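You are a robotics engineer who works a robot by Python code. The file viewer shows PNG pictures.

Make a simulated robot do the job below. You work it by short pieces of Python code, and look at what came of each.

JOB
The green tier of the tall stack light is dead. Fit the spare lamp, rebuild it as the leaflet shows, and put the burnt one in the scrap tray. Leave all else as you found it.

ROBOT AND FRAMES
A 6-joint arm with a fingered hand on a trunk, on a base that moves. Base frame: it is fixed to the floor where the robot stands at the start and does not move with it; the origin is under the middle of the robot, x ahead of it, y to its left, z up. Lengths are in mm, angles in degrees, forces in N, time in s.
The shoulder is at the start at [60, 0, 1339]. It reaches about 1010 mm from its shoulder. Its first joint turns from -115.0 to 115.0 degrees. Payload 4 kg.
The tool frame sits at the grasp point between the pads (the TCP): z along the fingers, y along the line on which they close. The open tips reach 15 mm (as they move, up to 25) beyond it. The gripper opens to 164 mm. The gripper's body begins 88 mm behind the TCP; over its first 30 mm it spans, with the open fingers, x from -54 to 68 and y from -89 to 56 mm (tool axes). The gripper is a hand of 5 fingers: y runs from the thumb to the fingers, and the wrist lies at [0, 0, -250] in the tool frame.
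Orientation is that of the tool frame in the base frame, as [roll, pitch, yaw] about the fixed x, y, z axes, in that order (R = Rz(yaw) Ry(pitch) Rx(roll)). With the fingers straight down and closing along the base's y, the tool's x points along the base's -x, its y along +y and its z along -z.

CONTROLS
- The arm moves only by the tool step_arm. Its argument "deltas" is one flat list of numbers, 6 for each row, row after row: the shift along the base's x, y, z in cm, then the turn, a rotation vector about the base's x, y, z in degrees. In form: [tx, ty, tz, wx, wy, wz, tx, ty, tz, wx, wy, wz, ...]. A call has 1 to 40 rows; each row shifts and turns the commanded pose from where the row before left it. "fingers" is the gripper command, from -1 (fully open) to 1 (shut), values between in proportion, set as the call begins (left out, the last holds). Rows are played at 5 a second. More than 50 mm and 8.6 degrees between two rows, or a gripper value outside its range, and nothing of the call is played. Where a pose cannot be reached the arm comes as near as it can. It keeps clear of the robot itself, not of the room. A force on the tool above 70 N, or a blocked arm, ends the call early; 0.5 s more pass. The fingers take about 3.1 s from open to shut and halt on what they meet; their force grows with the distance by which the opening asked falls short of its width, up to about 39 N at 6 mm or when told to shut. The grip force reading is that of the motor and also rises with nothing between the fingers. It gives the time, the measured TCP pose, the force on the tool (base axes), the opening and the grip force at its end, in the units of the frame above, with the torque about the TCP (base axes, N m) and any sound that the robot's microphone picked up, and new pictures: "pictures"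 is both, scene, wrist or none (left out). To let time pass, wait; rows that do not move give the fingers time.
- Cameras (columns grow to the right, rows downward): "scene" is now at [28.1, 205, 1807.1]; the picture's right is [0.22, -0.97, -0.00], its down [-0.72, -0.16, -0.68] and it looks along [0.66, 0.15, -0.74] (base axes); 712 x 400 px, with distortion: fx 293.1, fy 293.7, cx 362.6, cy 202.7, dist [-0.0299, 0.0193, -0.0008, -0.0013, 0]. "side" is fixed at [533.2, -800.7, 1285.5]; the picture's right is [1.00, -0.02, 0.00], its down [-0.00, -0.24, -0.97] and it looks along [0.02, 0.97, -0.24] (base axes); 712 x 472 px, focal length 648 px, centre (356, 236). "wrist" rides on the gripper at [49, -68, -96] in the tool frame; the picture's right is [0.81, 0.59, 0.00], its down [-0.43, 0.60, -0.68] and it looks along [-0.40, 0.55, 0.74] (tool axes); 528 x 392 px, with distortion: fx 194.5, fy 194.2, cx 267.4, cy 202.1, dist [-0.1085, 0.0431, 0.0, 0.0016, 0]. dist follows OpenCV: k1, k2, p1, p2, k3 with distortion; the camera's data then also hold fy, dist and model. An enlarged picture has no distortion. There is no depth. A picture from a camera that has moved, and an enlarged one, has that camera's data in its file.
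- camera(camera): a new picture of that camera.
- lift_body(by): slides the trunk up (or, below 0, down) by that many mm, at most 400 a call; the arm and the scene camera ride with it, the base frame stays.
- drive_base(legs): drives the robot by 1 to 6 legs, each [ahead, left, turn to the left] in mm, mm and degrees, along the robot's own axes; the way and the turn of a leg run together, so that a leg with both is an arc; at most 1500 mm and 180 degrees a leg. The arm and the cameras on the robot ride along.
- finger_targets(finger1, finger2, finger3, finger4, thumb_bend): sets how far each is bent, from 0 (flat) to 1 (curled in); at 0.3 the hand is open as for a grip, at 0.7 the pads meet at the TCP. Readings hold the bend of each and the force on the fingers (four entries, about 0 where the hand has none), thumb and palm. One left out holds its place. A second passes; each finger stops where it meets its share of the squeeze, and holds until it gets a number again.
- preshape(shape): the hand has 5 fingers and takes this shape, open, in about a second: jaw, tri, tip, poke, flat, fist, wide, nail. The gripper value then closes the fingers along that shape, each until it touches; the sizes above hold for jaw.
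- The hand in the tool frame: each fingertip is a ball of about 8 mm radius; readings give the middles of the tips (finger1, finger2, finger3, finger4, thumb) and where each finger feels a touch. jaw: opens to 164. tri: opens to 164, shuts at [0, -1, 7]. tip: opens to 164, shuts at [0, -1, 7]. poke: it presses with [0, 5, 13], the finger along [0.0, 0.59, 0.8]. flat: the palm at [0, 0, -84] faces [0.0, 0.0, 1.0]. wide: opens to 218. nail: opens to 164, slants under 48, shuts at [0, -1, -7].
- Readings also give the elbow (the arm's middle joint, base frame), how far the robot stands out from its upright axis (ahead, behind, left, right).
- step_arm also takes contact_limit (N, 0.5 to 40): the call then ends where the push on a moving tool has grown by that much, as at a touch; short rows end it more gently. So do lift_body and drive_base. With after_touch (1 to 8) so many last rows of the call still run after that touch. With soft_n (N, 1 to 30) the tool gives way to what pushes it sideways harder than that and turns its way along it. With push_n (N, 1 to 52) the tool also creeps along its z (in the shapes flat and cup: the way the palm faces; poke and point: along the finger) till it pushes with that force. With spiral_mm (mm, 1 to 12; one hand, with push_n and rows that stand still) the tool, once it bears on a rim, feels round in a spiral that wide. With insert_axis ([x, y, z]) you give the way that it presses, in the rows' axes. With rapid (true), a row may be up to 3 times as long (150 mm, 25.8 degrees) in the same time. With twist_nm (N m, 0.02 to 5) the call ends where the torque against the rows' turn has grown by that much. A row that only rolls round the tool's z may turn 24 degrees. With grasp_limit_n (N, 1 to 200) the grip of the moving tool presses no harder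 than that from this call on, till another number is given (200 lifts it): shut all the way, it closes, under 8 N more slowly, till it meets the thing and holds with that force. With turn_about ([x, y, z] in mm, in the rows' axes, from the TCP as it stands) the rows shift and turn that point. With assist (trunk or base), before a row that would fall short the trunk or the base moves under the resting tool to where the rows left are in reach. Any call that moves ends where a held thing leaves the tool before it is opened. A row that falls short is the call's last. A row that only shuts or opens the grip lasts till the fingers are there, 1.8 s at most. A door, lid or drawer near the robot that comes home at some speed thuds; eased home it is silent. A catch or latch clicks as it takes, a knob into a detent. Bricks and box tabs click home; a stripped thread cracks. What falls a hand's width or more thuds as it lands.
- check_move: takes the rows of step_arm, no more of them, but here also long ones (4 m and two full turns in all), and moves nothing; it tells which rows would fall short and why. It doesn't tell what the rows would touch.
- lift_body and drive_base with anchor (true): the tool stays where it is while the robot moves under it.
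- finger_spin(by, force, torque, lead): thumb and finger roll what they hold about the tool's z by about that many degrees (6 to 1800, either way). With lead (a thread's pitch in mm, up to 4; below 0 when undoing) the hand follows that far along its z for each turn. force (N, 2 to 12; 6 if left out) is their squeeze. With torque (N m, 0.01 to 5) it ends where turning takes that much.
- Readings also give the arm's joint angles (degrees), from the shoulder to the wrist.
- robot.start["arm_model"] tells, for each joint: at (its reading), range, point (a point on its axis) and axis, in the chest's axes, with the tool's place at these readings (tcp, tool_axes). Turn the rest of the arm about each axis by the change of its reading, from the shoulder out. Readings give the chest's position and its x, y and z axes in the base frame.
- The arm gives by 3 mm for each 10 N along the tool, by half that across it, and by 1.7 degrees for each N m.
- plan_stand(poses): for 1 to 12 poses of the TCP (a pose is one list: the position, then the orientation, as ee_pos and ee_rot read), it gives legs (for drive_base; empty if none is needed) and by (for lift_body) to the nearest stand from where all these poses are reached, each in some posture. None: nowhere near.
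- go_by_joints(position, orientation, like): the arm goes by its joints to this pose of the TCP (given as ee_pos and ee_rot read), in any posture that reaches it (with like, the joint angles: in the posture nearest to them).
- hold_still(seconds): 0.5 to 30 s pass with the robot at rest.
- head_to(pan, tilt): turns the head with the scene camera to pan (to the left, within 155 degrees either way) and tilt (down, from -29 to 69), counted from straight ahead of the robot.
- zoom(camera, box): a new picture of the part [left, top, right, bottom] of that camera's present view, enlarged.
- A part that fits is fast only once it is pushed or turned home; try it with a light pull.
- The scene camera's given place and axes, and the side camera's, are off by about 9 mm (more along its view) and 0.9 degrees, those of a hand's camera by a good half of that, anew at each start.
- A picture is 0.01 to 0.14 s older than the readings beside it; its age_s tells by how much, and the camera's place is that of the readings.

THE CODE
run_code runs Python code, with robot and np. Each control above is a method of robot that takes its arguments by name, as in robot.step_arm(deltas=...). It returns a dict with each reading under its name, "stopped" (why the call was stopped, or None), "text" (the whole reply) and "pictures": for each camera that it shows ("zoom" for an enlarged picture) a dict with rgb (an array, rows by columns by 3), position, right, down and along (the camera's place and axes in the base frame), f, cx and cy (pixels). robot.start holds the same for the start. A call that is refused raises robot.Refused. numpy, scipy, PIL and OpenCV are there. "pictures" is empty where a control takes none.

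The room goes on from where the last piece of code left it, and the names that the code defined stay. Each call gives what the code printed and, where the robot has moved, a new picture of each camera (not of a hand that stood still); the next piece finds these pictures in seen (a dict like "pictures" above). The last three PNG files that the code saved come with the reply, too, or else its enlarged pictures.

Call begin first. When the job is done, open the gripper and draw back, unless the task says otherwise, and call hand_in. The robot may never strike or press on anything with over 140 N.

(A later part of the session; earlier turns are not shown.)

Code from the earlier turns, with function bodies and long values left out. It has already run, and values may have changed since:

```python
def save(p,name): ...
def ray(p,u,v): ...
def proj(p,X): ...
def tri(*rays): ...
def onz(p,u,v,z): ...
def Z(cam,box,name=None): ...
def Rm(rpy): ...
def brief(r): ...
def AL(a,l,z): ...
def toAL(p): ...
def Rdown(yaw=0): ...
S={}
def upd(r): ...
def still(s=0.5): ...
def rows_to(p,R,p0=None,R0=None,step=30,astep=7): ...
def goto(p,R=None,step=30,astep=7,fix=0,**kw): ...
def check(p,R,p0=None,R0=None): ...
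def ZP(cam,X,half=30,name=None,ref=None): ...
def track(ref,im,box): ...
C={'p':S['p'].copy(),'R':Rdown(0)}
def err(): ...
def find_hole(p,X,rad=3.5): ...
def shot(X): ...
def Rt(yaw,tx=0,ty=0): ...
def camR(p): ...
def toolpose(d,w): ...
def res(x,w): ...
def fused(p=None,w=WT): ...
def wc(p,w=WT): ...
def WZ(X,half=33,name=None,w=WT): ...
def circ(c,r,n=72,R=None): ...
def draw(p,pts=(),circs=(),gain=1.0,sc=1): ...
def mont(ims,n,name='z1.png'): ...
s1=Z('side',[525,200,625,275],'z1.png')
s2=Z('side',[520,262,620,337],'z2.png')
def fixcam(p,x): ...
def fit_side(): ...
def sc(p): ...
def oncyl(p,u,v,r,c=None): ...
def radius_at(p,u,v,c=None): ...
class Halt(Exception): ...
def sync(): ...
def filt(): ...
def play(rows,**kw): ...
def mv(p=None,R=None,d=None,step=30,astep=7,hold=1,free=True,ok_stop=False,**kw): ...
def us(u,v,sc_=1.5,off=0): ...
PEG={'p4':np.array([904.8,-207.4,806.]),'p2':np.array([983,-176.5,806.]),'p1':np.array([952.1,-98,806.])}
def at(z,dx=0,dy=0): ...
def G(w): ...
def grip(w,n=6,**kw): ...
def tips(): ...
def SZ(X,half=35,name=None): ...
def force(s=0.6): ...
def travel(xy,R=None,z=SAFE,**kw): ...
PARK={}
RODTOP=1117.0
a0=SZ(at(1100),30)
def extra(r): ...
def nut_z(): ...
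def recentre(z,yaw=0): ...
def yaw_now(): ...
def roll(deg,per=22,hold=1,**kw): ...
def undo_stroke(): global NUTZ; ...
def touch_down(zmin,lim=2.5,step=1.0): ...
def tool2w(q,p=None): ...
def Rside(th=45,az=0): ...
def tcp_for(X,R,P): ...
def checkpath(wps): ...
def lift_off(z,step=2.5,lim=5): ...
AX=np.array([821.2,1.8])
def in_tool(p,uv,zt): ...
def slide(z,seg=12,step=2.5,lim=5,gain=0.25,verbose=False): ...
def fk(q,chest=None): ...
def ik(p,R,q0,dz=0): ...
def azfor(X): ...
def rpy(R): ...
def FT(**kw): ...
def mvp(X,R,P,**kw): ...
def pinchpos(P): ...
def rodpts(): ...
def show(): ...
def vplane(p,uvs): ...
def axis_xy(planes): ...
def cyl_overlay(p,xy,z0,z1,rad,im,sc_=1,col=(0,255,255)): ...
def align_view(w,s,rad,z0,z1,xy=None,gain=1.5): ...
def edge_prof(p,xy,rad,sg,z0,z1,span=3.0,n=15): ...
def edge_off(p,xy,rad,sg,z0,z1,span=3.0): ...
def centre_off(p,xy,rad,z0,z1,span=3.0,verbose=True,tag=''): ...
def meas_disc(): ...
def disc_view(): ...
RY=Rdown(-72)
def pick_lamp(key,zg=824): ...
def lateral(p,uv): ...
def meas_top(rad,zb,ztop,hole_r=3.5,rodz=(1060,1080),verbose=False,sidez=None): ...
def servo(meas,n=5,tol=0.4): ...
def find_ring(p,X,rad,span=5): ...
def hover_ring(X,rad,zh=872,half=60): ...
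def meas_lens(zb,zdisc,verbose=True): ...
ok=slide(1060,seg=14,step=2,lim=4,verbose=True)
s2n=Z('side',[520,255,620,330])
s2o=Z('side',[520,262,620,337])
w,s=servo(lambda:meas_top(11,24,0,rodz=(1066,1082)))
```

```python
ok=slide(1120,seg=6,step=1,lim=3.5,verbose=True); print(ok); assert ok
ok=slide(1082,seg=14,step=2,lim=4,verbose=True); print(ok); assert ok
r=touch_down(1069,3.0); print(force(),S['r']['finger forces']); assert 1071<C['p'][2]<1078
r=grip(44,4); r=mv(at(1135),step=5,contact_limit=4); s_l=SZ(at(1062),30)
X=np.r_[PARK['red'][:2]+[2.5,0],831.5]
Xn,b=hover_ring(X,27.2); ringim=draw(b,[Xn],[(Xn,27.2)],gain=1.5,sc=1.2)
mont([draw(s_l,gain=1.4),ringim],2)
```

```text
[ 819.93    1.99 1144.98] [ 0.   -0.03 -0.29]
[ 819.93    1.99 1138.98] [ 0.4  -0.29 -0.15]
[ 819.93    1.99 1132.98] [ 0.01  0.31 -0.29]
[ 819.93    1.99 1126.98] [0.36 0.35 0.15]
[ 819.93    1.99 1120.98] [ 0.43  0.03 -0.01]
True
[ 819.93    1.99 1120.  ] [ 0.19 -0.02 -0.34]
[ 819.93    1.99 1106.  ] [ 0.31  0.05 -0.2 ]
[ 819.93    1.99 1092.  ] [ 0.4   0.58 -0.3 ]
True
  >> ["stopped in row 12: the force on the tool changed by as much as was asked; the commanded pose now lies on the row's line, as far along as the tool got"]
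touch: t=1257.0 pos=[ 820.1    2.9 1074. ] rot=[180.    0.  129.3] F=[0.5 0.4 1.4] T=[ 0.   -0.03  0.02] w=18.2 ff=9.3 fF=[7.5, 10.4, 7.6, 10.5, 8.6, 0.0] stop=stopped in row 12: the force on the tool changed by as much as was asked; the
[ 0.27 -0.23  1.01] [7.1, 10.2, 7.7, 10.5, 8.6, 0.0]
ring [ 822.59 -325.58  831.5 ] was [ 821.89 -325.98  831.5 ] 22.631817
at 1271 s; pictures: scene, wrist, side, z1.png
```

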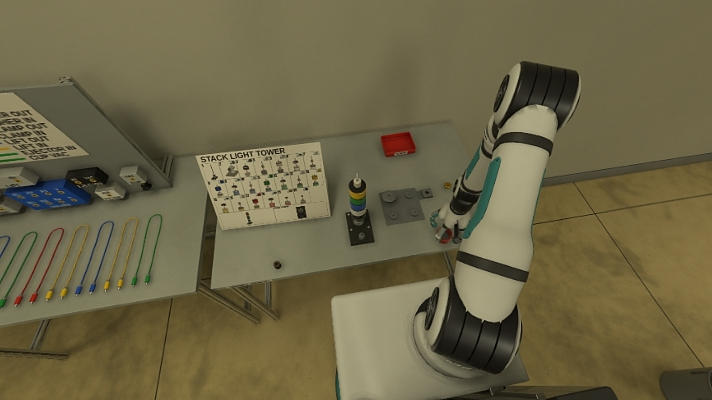

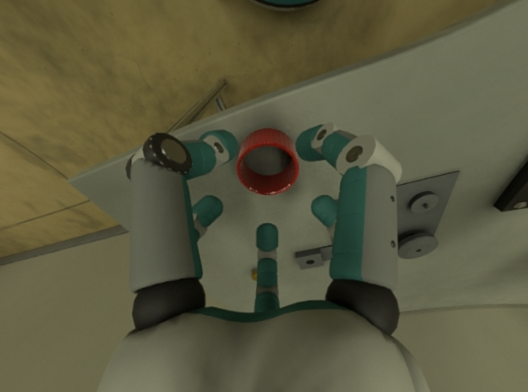

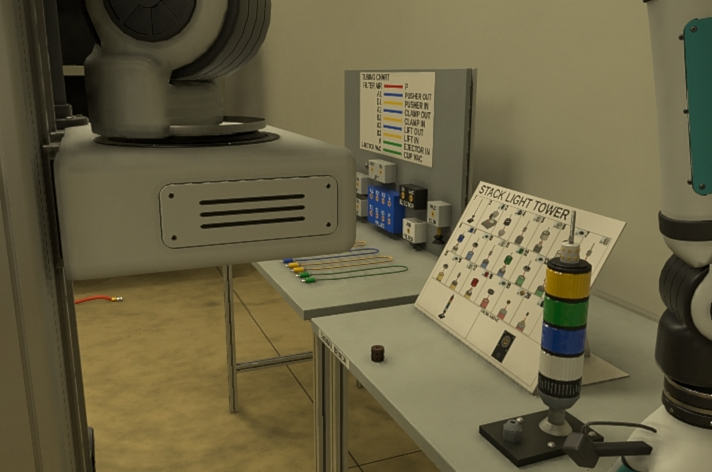

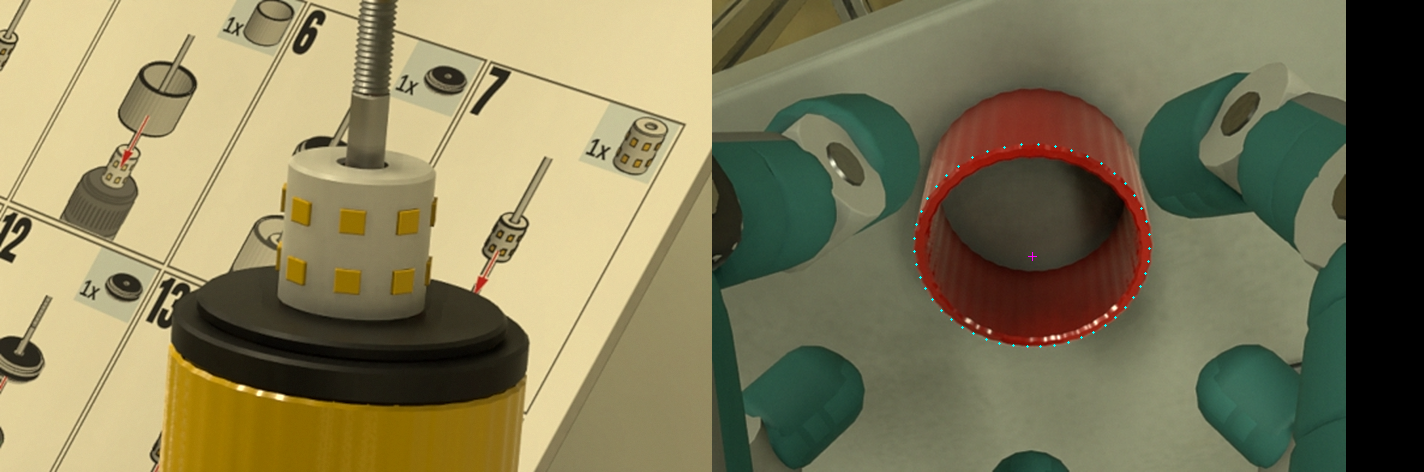

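```python
mv(np.r_[Xn[:2],828.5],step=4,hold=2,contact_limit=3)
r=grip(0,8,grasp_limit_n=8); print(brief(r),force(),tips().mean(0))
mv(d=[0,0,20],step=3); r=travel(Xn); travel(AX,RY,step=20); r=mv(at(1150),step=8); r=mv(at(1084,-0.5,-0.3),step=4,hold=3,contact_limit=3); print(brief(r),err())
dlt,b_,w,s=meas_lens(28.5,1047.2); print(dlt,b_)
mont([draw(w,gain=1.5,sc=1.2),draw(s,gain=1.4)],2)
```

```text
t=1277.0 pos=[ 822.5 -326.3  828.1] rot=[-179.9    0.   128.8] F=[ 0.2 -0.8 -0.6] T=[-0.05  0.03 -0.01] w=54.0 ff=7.8 fF=[7.1, 6.8, 6.7, 7.0, 6.1, 0.1] stop=None [-0.3   0.    0.07] [ 0.02 -0.72  6.08]
t=1293.3 pos=[ 822.3    0.5 1083.6] rot=[180.    0.  129.2] F=[-0.3  0.  -0.9] T=[ 0.01  0.01 -0.02] w=54.0 ff=8.2 fF=[8.3, 6.8, 7.5, 6.7, 5.8, 0.0] stop=None e=[ 1.36 -0.85 -0.34] er=[ 0.01 -0.01 -0.  ]
side lens L (0.35, 9.8) R (0.3, 12.2) mid 0.32 dr -0.02
side disc L (-2.35, 10.8) R (0.15, 17.8) mid -1.1 dr 1.25
wrist lens top L (0.45, 7.5) R (1.55, 3.2) mid 1.0 dr 0.55
wrist rod L (0.95, 4.1) R (0.75, 4.7) mid 0.85 dr -0.1
[ 1.49 -0.08] [1.43 0.15]
at 1293 s; pictures: scene, wrist, side, z1.png
```

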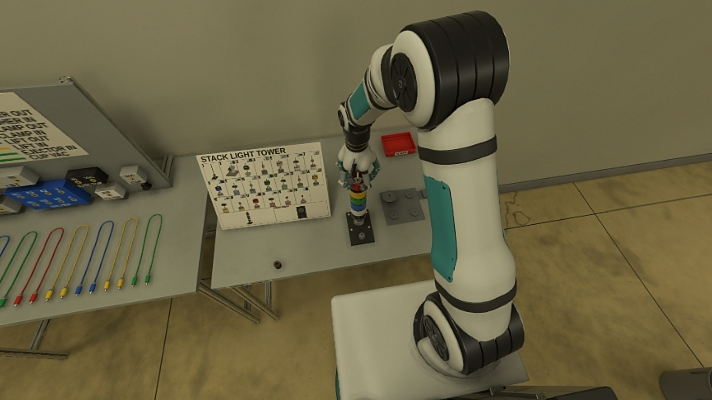

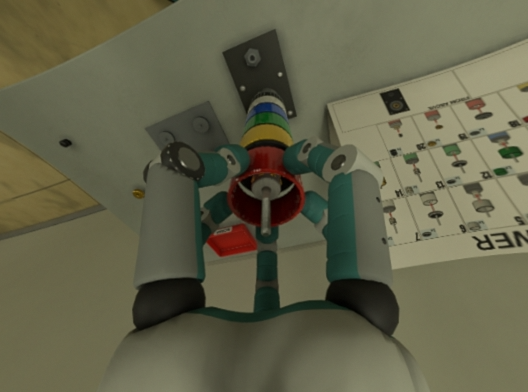

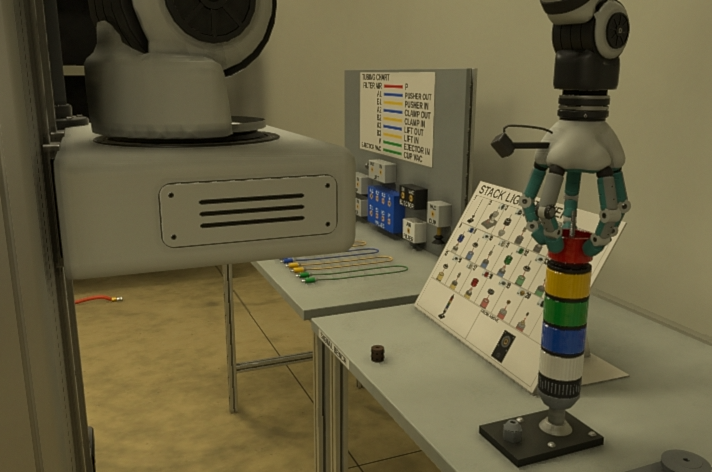

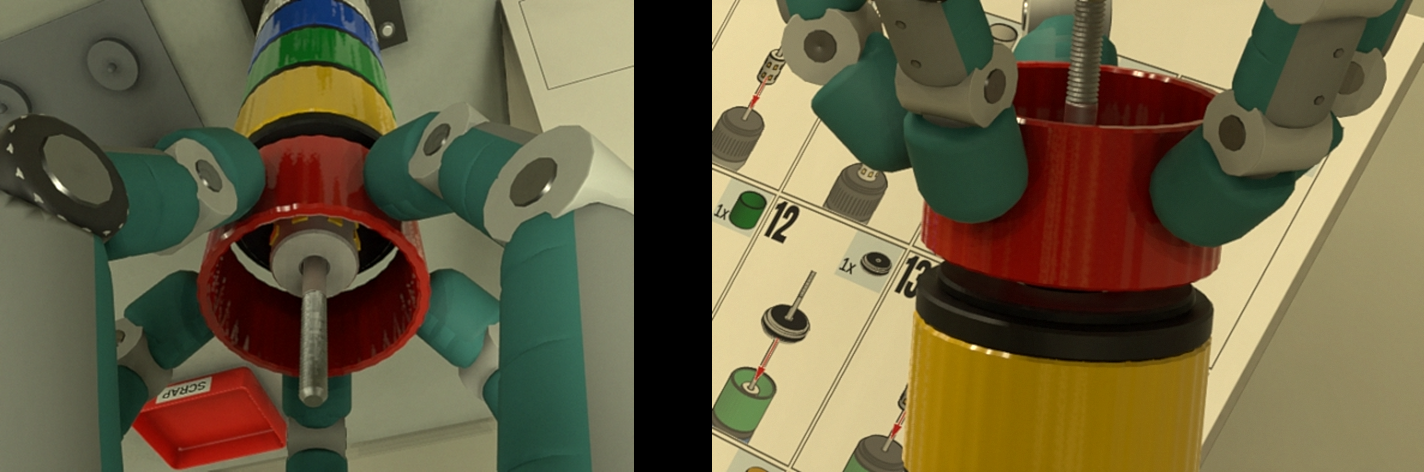

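```python
r=touch_down(1070,3.5); print(force(),S['r']['finger forces'])
s=SZ(at(1058),36); assert C['p'][2]<1077.5
r=grip(76,4); r=mv(at(1135),step=5,contact_limit=4)
X=np.r_[PEG['p1'][:2],818]
Xn,b=hover_ring(X,27.8,zh=865,half=50); ringim=draw(b,[Xn,Xn+[0,0,5]],[(Xn,27.8)],gain=1.7,sc=1.2)
uv,hr=find_hole(b,X+[0,0,5]); print('hole',onz(b,*uv,822.5),hr)
mont([draw(s,gain=1.4),ringim],2)
```

```text
>> ["stopped in row 12: the force on the tool changed by as much as was asked; the commanded pose now lies on the row's line, as far along as the tool got"]
touch: t=1296.3 pos=[ 820.4    2.5 1075.1] rot=[180.    0.  129.2] F=[0.1 0.3 0.5] T=[ 0.    0.   -0.01] w=54.2 ff=8.5 fF=[8.3, 7.4, 7.6, 6.8, 6.0, 0.0] stop=stopped in row 12: the force on the tool changed by as much as was asked; the c
[ 0.24 -0.03  1.04] [8.4, 7.4, 7.6, 6.8, 6.3, 0.0]
ring [953.4 -97.1 818. ] was [951.2 -96.  818. ] 14.712531
hole [952.32 -96.95 822.5 ] 3.14389603234723
at 1308 s; pictures: scene, wrist, side, z1.png
```

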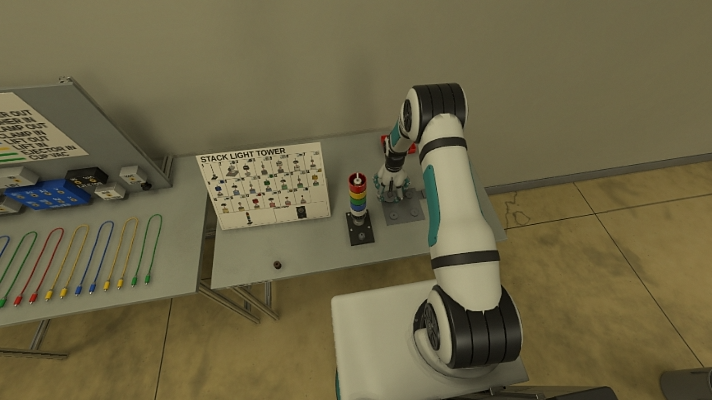

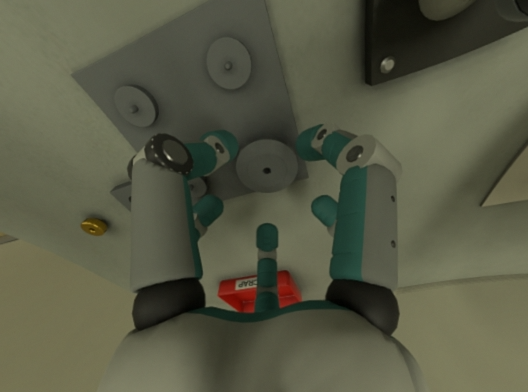

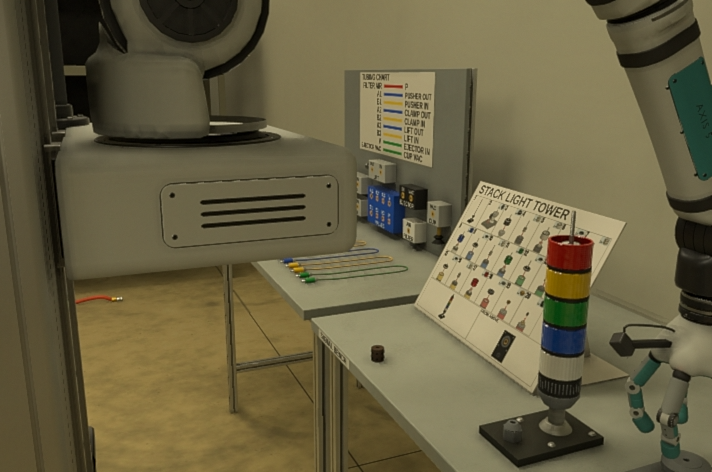

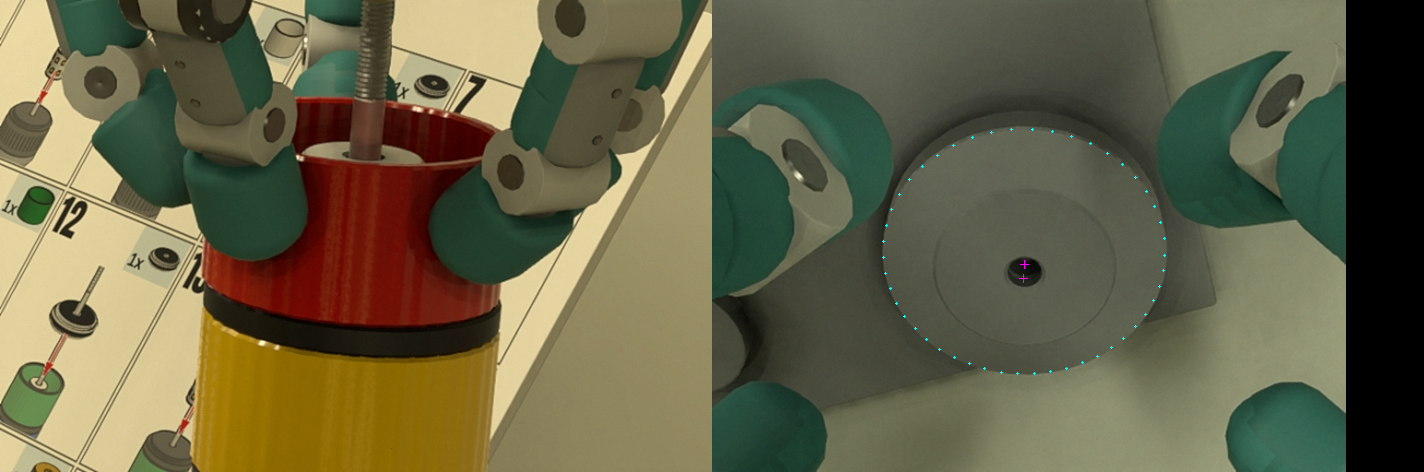

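```python
mv([952.4,-96.8,822.5],step=4,hold=2,contact_limit=3)
r=grip(0,8,grasp_limit_n=7); print(brief(r),force(),tips().mean(0))
mv(d=[0,0,16],step=2,free=False,contact_limit=4); r=travel(C['p'],step=20); print(brief(r)); travel(AX,RY,step=20); r=mv(at(1136),step=5,hold=3); print(brief(r),err())
w=WZ(at(1125),62); s=SZ(at(1122),30)
i1=draw(w,[at(C['p'][2]),at(1087),at(1076)],gain=1.8,sc=1.2); i2=draw(s,[at(C['p'][2]),at(RODTOP)],gain=1.6)
mont([i1,i2],2)
```

```text
t=1313.2 pos=[952.  -95.4 822.5] rot=[180.   -0.1 129.2] F=[-0.5 -0.4 -1.2] T=[-0.02  0.01 -0.02] w=49.8 ff=7.2 fF=[5.8, 6.8, 7.4, 5.6, 7.4, 0.0] stop=None [-0.26 -0.4  -0.04] [-0.34 -0.44  6.22]
t=1320.5 pos=[ 952.7  -96.2 1185.3] rot=[180.    0.  129.2] F=[-0.3 -0.7 -0.6] T=[-0.03 -0.02 -0.01] w=49.9 ff=7.1 fF=[5.1, 7.9, 7.0, 4.8, 7.7, 0.0] stop=None
t=1325.5 pos=[ 821.1    1.4 1135.5] rot=[180.    0.  129.2] F=[-0.7 -0.4  0.5] T=[-0.02 -0.01  0.  ] w=50.3 ff=7.3 fF=[5.2, 8.1, 7.7, 5.2, 7.9, 0.0] stop=None e=[-0.08 -0.34 -0.42] er=[ 0.02 -0.    0.  ]
at 1326 s; pictures: scene, wrist, side, z1.png
```

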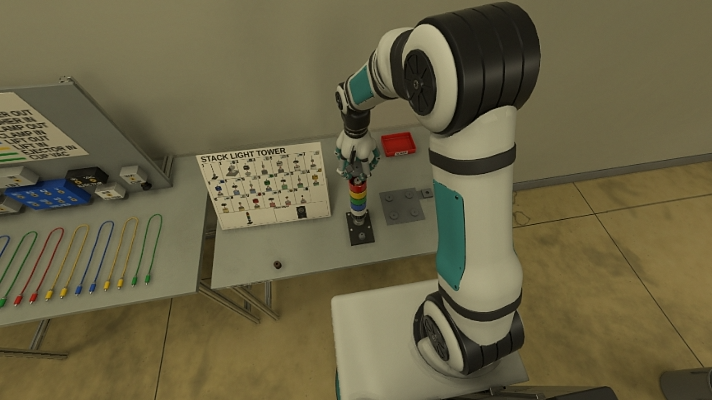

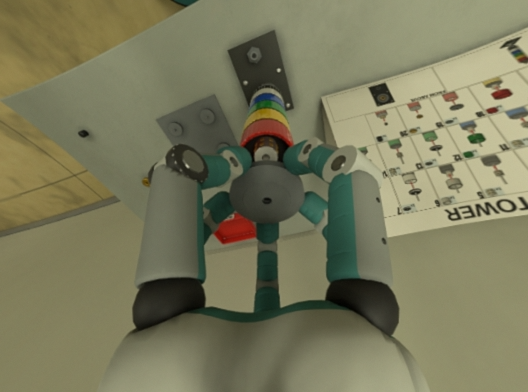

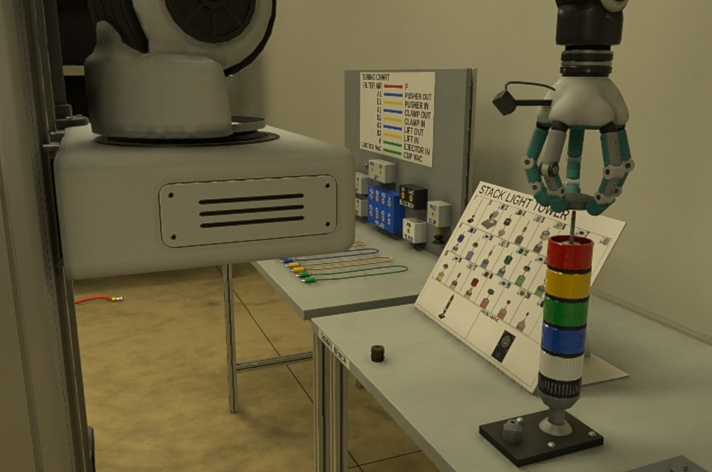

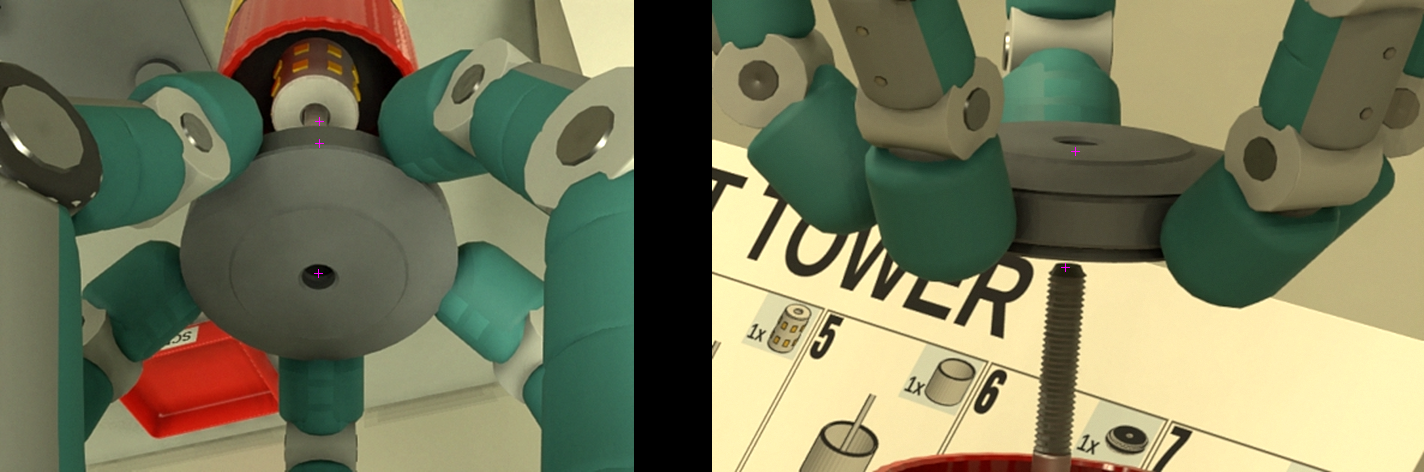

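```python
r=mv(d=[-0.7,-0.7,-1],hold=2,free=False)
def thread(z,seg=4,lim=3.5,tries=3):
    for k in range(tries):
        if slide(z,seg=seg,step=1,lim=lim,verbose=True): return True
        f=force(1.0); print('stuck',f)
        if C['p'][2]>1131 or np.linalg.norm(f[:2])<0.3: return False
        mv(d=np.r_[0.4*f[:2]/np.linalg.norm(f[:2]),0],free=False)
    return False
ok=thread(1115); print(ok)
if ok: ok=slide(1098,seg=9,step=1.5,lim=4,verbose=True); print(ok)
if ok: r=touch_down(1085,3.5); print(force(),S['r']['finger forces'])
s=SZ(C['p']-[0,0,8],30); w=WZ(C['p'],60)
mont([draw(w,gain=1.7,sc=1.2),draw(s,gain=1.6)],2)
```

```text
[ 820.48    1.04 1134.92] [ 0.24 -0.2  -0.42]
[ 820.48    1.04 1130.92] [-0.2   0.13 -0.01]
[ 820.48    1.04 1126.92] [ 0.68 -0.24 -0.08]
[ 820.65    1.04 1122.92] [ 0.39 -1.14  0.2 ]
[ 820.65    0.75 1118.92] [-0.01 -1.66 -0.22]
True
[ 820.65    0.34 1115.  ] [-0.09 -0.31 -0.39]
[ 820.65    0.34 1106.  ] [-0.1   0.09 -0.12]
True
  >> ["stopped in row 11: the force on the tool changed by as much as was asked; the commanded pose now lies on the row's line, as far along as the tool got"]
touch: t=1342.9 pos=[ 820.7    1.2 1089.1] rot=[180.    0.  129.2] F=[-0.4 -0.3  1.8] T=[ 0.01  0.03 -0.04] w=49.8 ff=7.6 fF=[4.7, 7.0, 6.9, 4.0, 6.8, 0.1] stop=stopped in row 11: the force on the tool changed by as much as was asked; th
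[0.35 0.58 0.58] [4.8, 7.0, 6.7, 3.9, 6.8, 0.0]
at 1344 s; pictures: scene, wrist, side, z1.png
```

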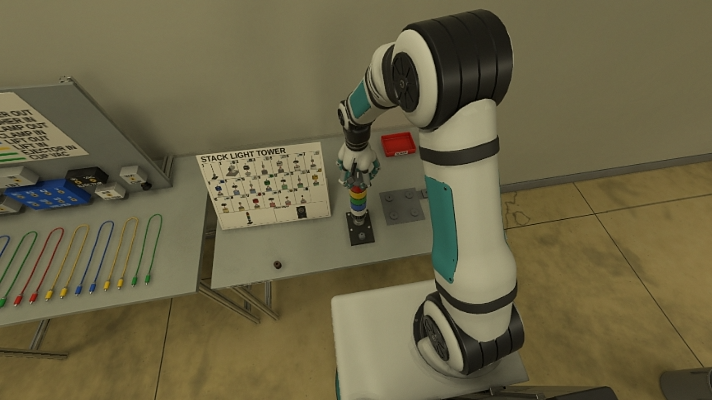

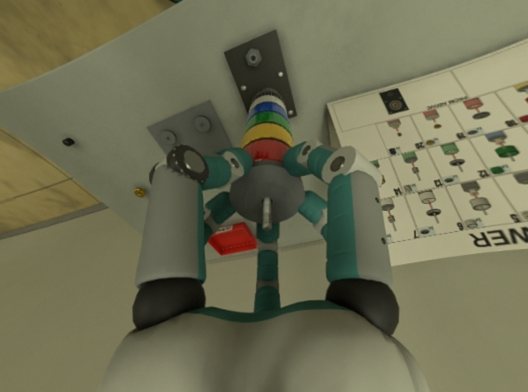

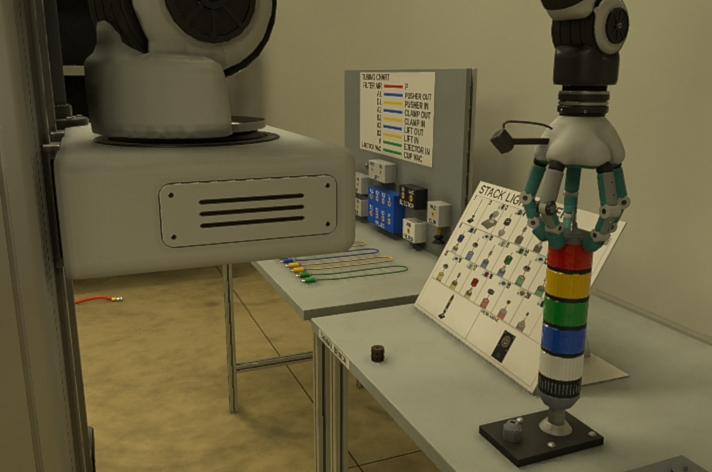

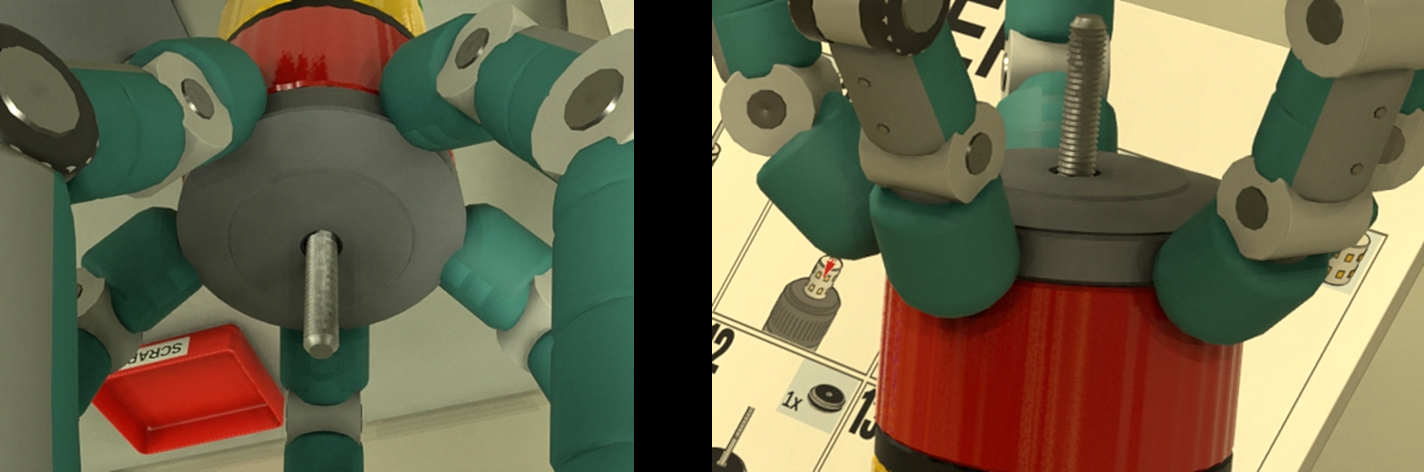

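```python
r=grip(76,4); r=mv(at(1160),step=5,contact_limit=4)
s1n=Z('side',[525,200,625,275])
print('lid shift px',track(s1['rgb'],s1n['rgb'],(180,215,500,300)),'disc',track(s1['rgb'],s1n['rgb'],(165,390,480,465)))
X=PARK['nut']; travel(X,RY); grip(50,4); mv(np.r_[X[:2],860],hold=2)
b=WZ(X-[0,0,4],33); Xn,sc_=find_ring(b,X,13.7); uv,hr=find_hole(b,X); print(Xn,sc_,onz(b,*uv,813.3),X)
mont([draw(s1,gain=1.4),draw(s1n,gain=1.4),draw(b,[Xn],[(Xn,13.7)],gain=1.5,sc=1.2)],2)
```

```text
lid shift px (array([-1.27, -0.58], dtype=float32), 0.9535601735115051) disc (array([-0.42,  0.12], dtype=float32), 0.9805432558059692)
[1061.67 -329.97  814.  ] 23.727104 [1061.34 -330.06  813.3 ] [1060.67 -329.47  814.  ]
at 1359 s; pictures: scene, wrist, side, z1.png
```

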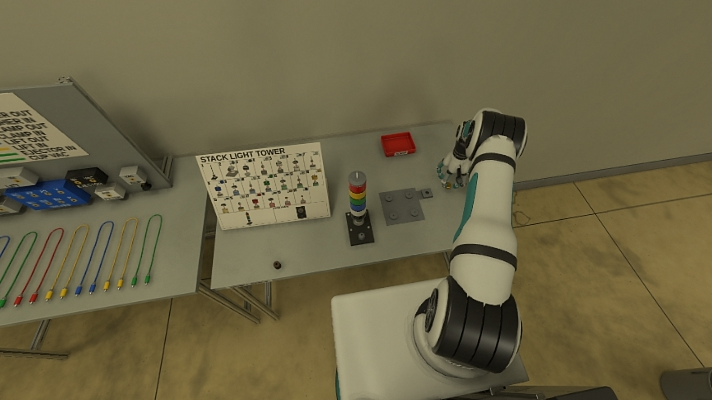

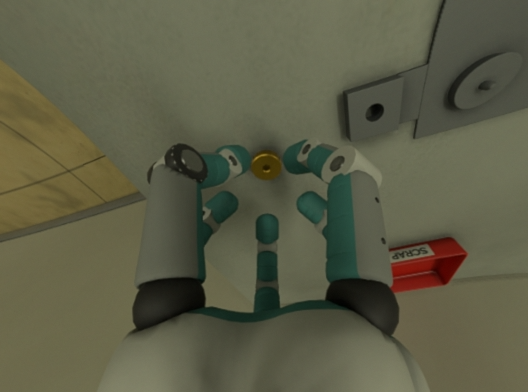

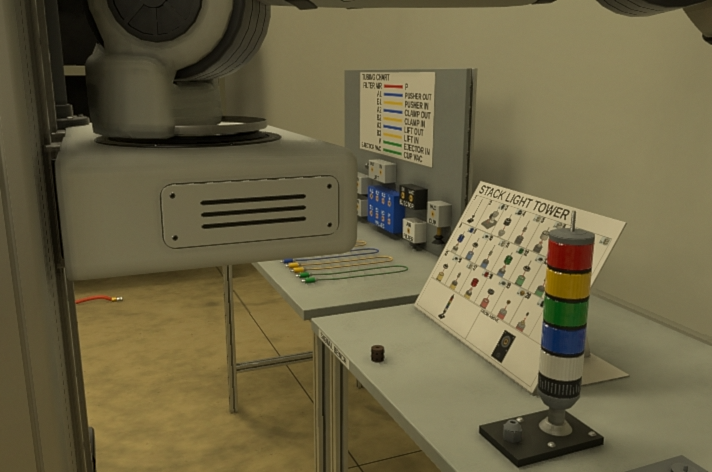

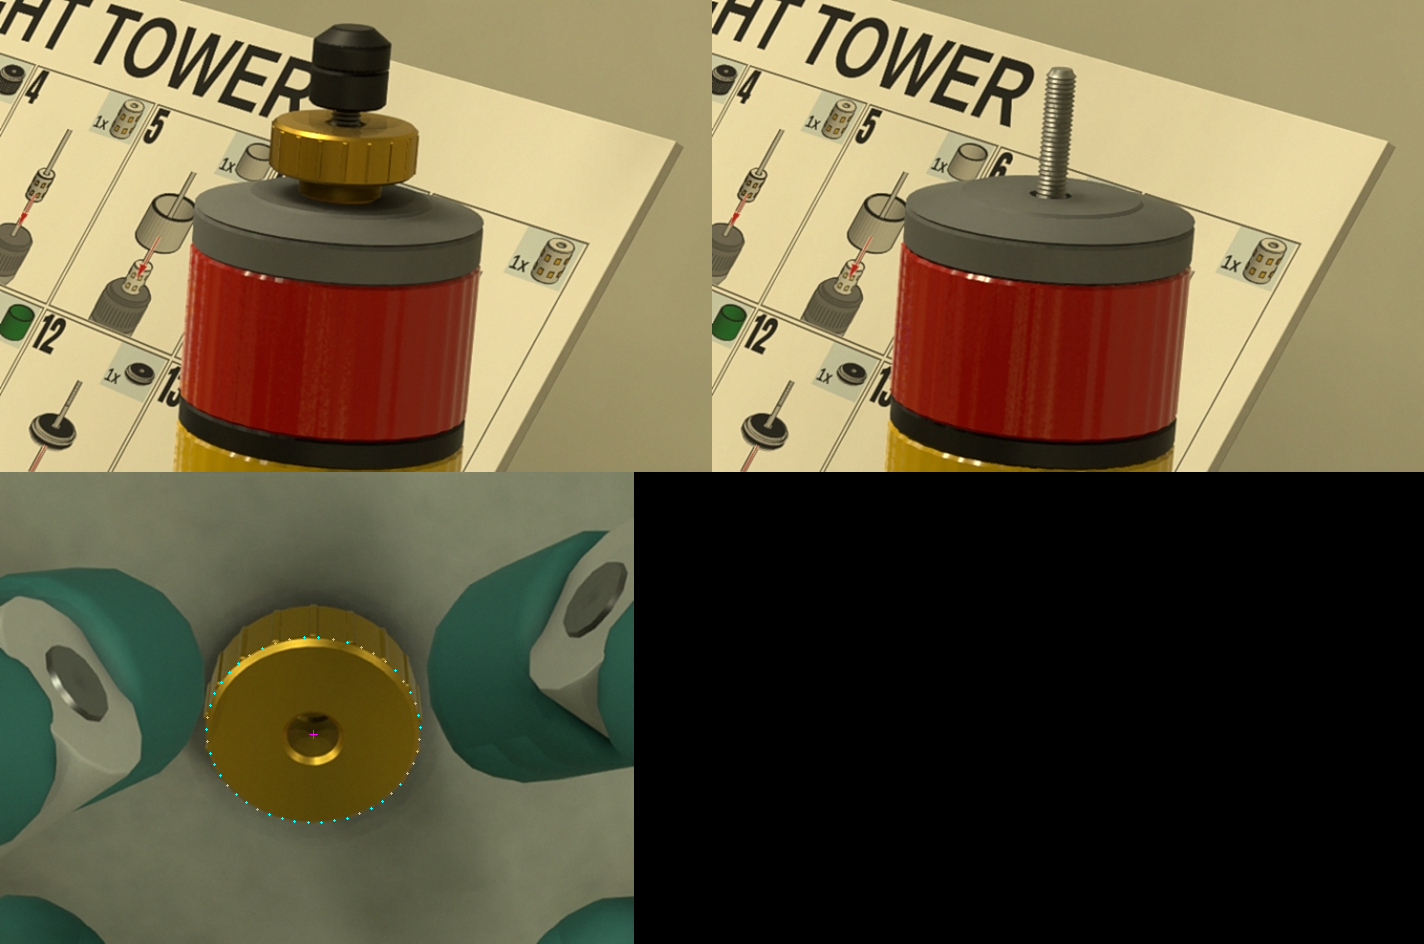

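```python
mv([1061.4,-330.0,817],step=3,hold=2,contact_limit=3)
r=grip(0,8,grasp_limit_n=9); print(brief(r),force(),tips().mean(0))
mv(d=[0,0,16],step=2); r=travel(C['p'],step=20); print(brief(r)); travel(AX,RY,step=20); r=mv(at(1139),step=5,hold=3); print(brief(r),err())
w=WZ(at(1122),45); s=SZ(at(1122),24)
i1=draw(w,[at(C['p'][2]-3.5),at(1100),at(1091)],gain=1.6,sc=1.2); i2=draw(s,[at(C['p'][2]-3.5),at(C['p'][2]-17),at(RODTOP)],gain=1.6)
mont([i1,i2],2)
```

```text
t=1364.9 pos=[1060.4 -328.8  816.7] rot=[-180.    -0.1  129.2] F=[-0.9 -0.6 -0.1] T=[-0.01  0.02  0.01] w=21.2 ff=8.5 fF=[9.1, 7.8, 8.5, 7.9, 8.7, 0.0] stop=None [-0.06 -0.04  0.68] [-1.1   1.28  6.62]
t=1372.3 pos=[1061.5 -328.2 1185.2] rot=[-180.     0.   129.2] F=[1.  0.2 0.1] T=[-0.05  0.01 -0.02] w=21.1 ff=9.3 fF=[8.7, 7.1, 9.2, 8.5, 9.5, 0.0] stop=None
t=1380.6 pos=[ 822.1    2.6 1137. ] rot=[-180.     0.   129.2] F=[-0.7  0.8 -0.3] T=[-0.01 -0.02  0.03] w=21.1 ff=8.3 fF=[9.7, 6.7, 9.5, 8.5, 8.3, 0.0] stop=None e=[ 0.76  0.68 -1.7 ] er=[-0.  0. -0.]
at 1381 s; pictures: scene, wrist, side, z1.png
```

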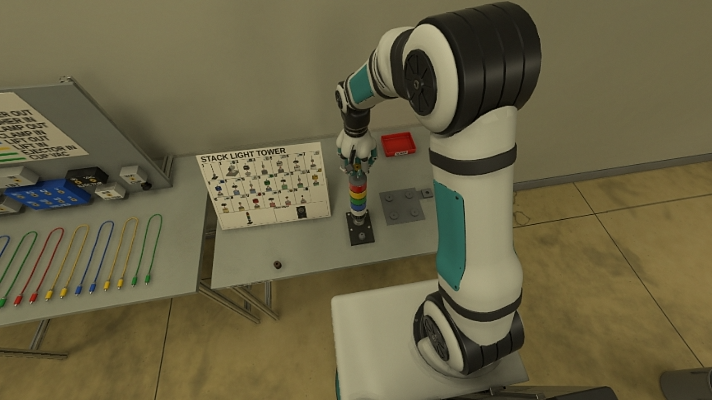

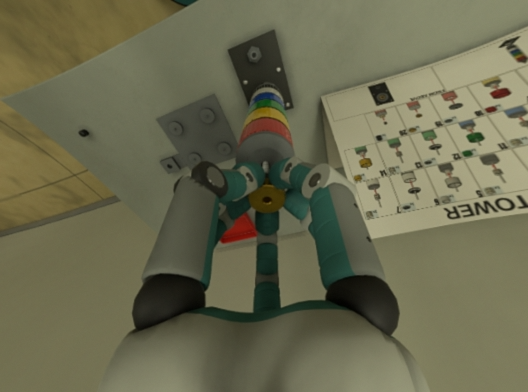

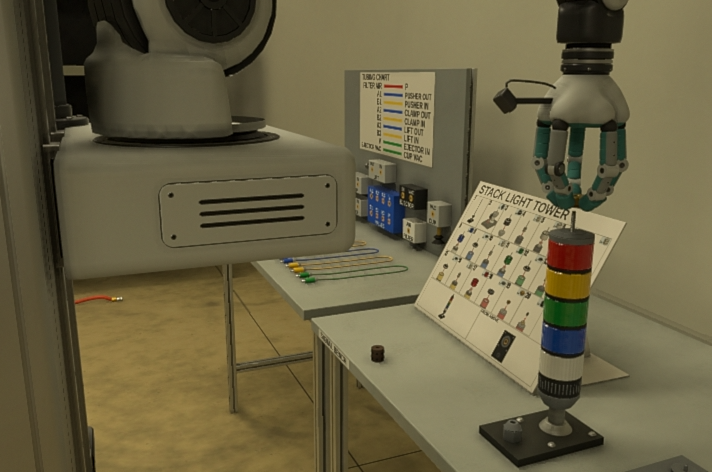

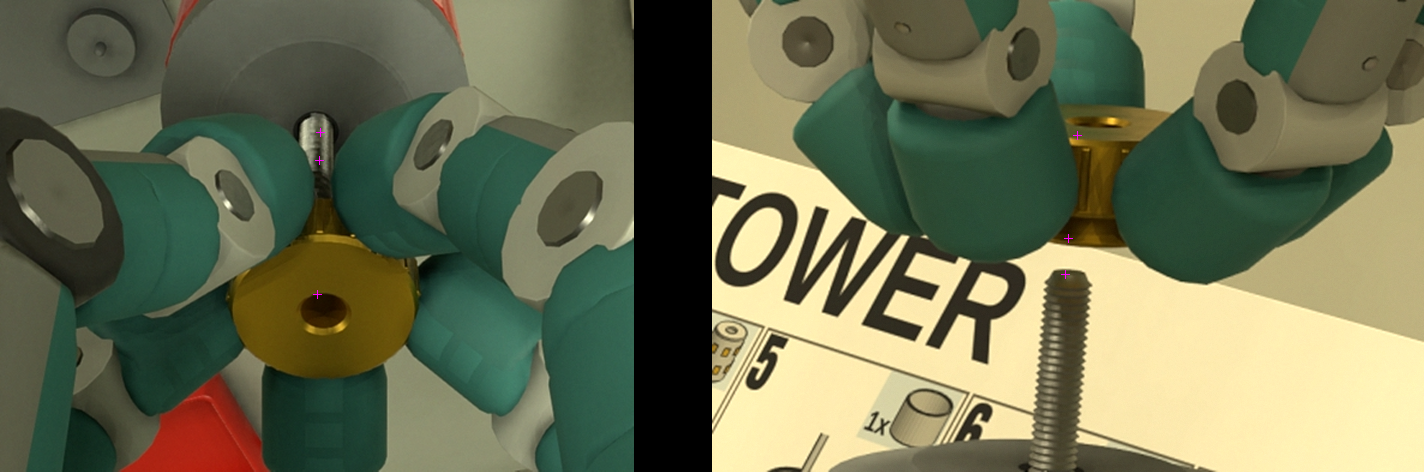

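```python
r=mv(d=[-3.0,-1.9,-1.5],hold=3,free=False)
w=WZ(at(1122),45); s=SZ(at(1122),24)
i1=draw(w,[at(C['p'][2]-2.5),at(1100),at(1091)],gain=1.6,sc=1.2); i2=draw(s,[at(C['p'][2]-2.5),at(C['p'][2]-17),at(RODTOP)],gain=1.6)
mont([i1,i2],2)
```

```text
at 1381 s; pictures: scene, wrist, side, z1.png
```

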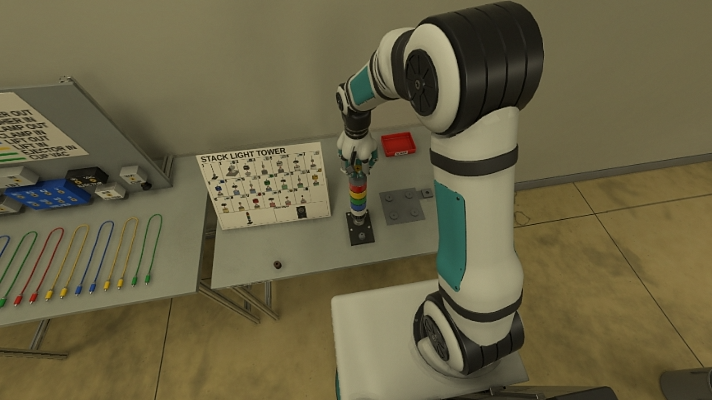

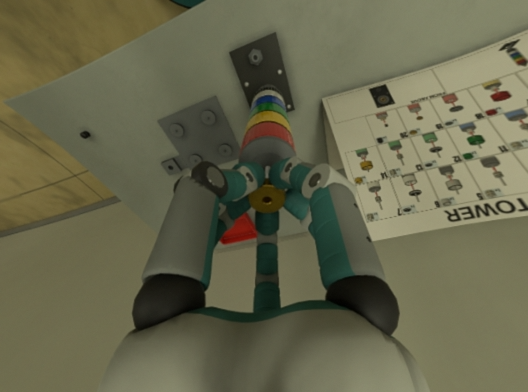

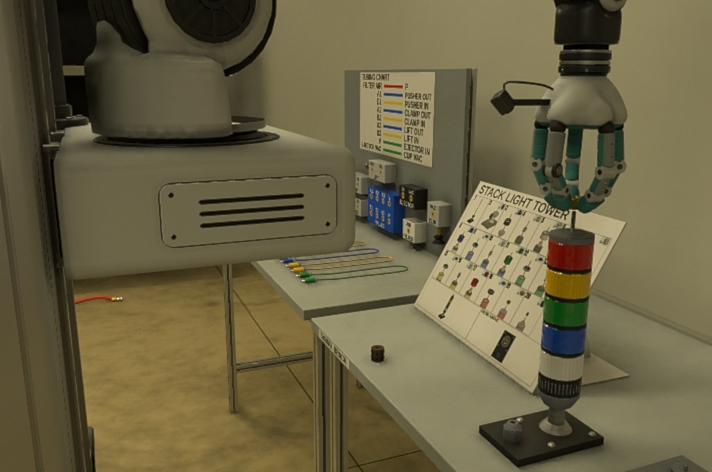

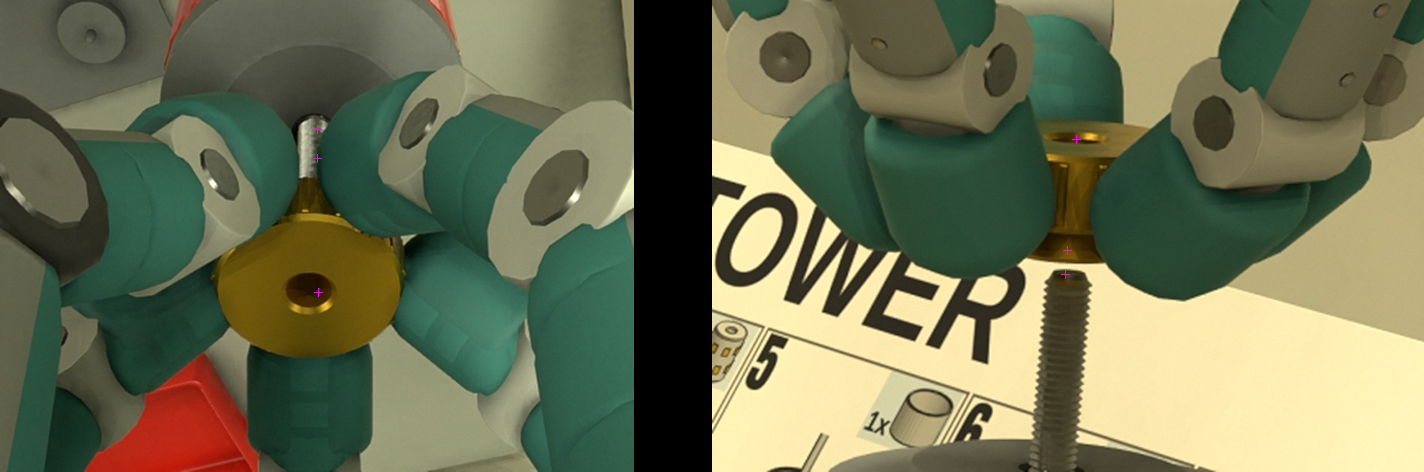

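```python
ok=slide(1106,seg=4,step=1,lim=3.5,verbose=True); print(ok,force(1.0),C['p'])
s=SZ(at(1105),26); w=WZ(at(1108),45)
mont([draw(w,gain=1.6,sc=1.2),draw(s,[at(1105)],gain=1.6)],2)
```

```text
[ 818.34    0.02 1137.2 ] [-0.02  0.07 -0.43]
[ 818.34    0.02 1133.2 ] [-0.75 -0.1  -0.49]
[ 818.15    0.02 1129.2 ] [-0.29 -0.01 -0.46]
[ 818.15    0.02 1125.2 ] [ 0.01  0.4  -0.35]
[ 818.15    0.02 1121.2 ] [ 0.01  0.31 -0.82]
[ 818.15    0.02 1117.2 ] [ 0.44  0.17 -0.65]
[ 818.15    0.02 1113.2 ] [ 0.28  0.08 -0.75]
  >> ["stopped in row 5: the force on the tool changed by as much as was asked; the commanded pose now lies on the row's line, as far along as the tool got"]
stop at t=1394.0 pos=[ 819.6    2.  1112. ] rot=[-179.9    0.   129.2] F=[ 0.1 -0.8  1.5] T=[-0.01  0.    0.01] w=21.3 ff=9.4 fF
False [ 0.56 -0.27  1.16] [ 818.15    0.02 1112.  ]
at 1395 s; pictures: scene, wrist, side, z1.png
```

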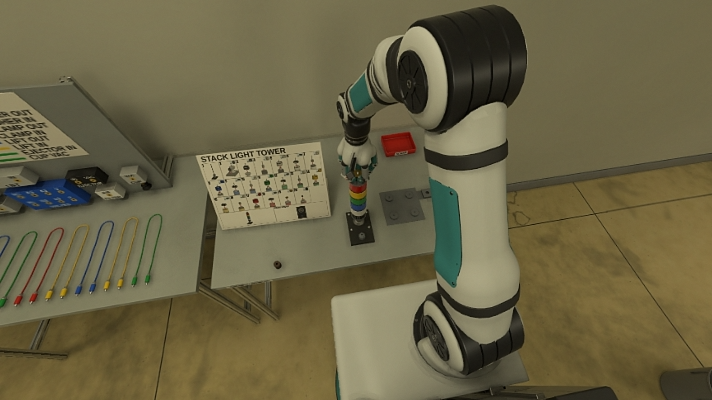

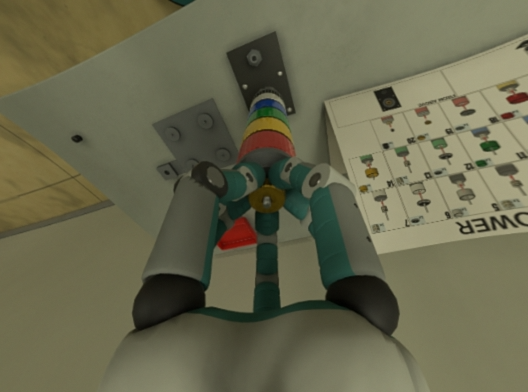

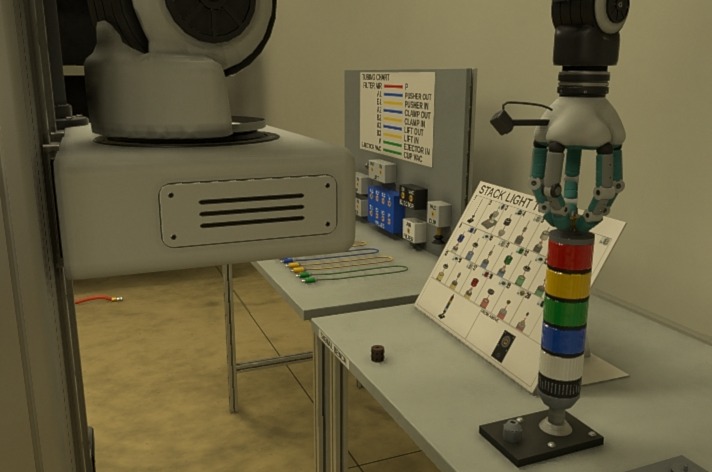

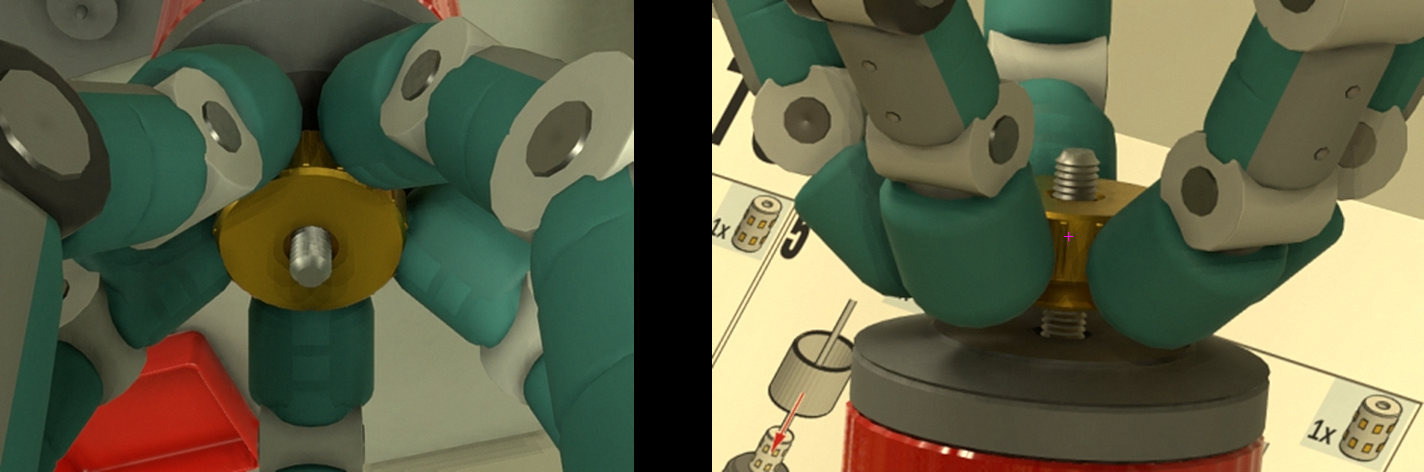

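```python
r=grip(44,4); upd(robot.preshape(shape='tip')); r=grip(42,10)
NUTZ=1113.0
r=mv(at(NUTZ),Rdown(0),hold=2)
def nut_rise():
    a=SZ(at(1100),30); t,m=track(a0['rgb'],a['rgb'],(268,186,350,262)); return -t[1]/6.05,m,a
h,m,a=nut_rise(); print('nut above its first seat',h,m)
r=roll(85); 
def do_stroke(deg=330,push=0.8,tw=0.15):
    global NUTZ
    mv(at(NUTZ),Rdown(85))
    grip(0,5,grasp_limit_n=15); f0=force(0.5)
    mv(d=[0,0,-push],free=False,hold=0)
    r=roll(-deg,per=15,twist_nm=tw); f=force(0.5)
    print('stroke z',round(NUTZ,1),'grip F',f0,'T',r['torque'],'F',f,'w',S['r']['gripper_width'],'rot',r['ee_rot'],'stop',r['stopped'])
    return r
r=do_stroke()
grip(42,4); r=roll(245); filt(); h2,m,a2_=nut_rise(); print('nut above',h2,m)
mont([draw(a,gain=1.5),draw(a2_,gain=1.5)],2)
```

```text
nut above its first seat 4.9293604 0.7358132600784302
stroke z 1113.0 grip F [-0.77 -0.69  0.09] T [-0.03, 0.0, 0.02] F [ 0.85 -1.89  0.25] w 22.8 rot [179.8, -0.2, -43.9] stop None
nut above 3.9722788 0.7451224327087402
at 1420 s; pictures: scene, wrist, side, z1.png
```

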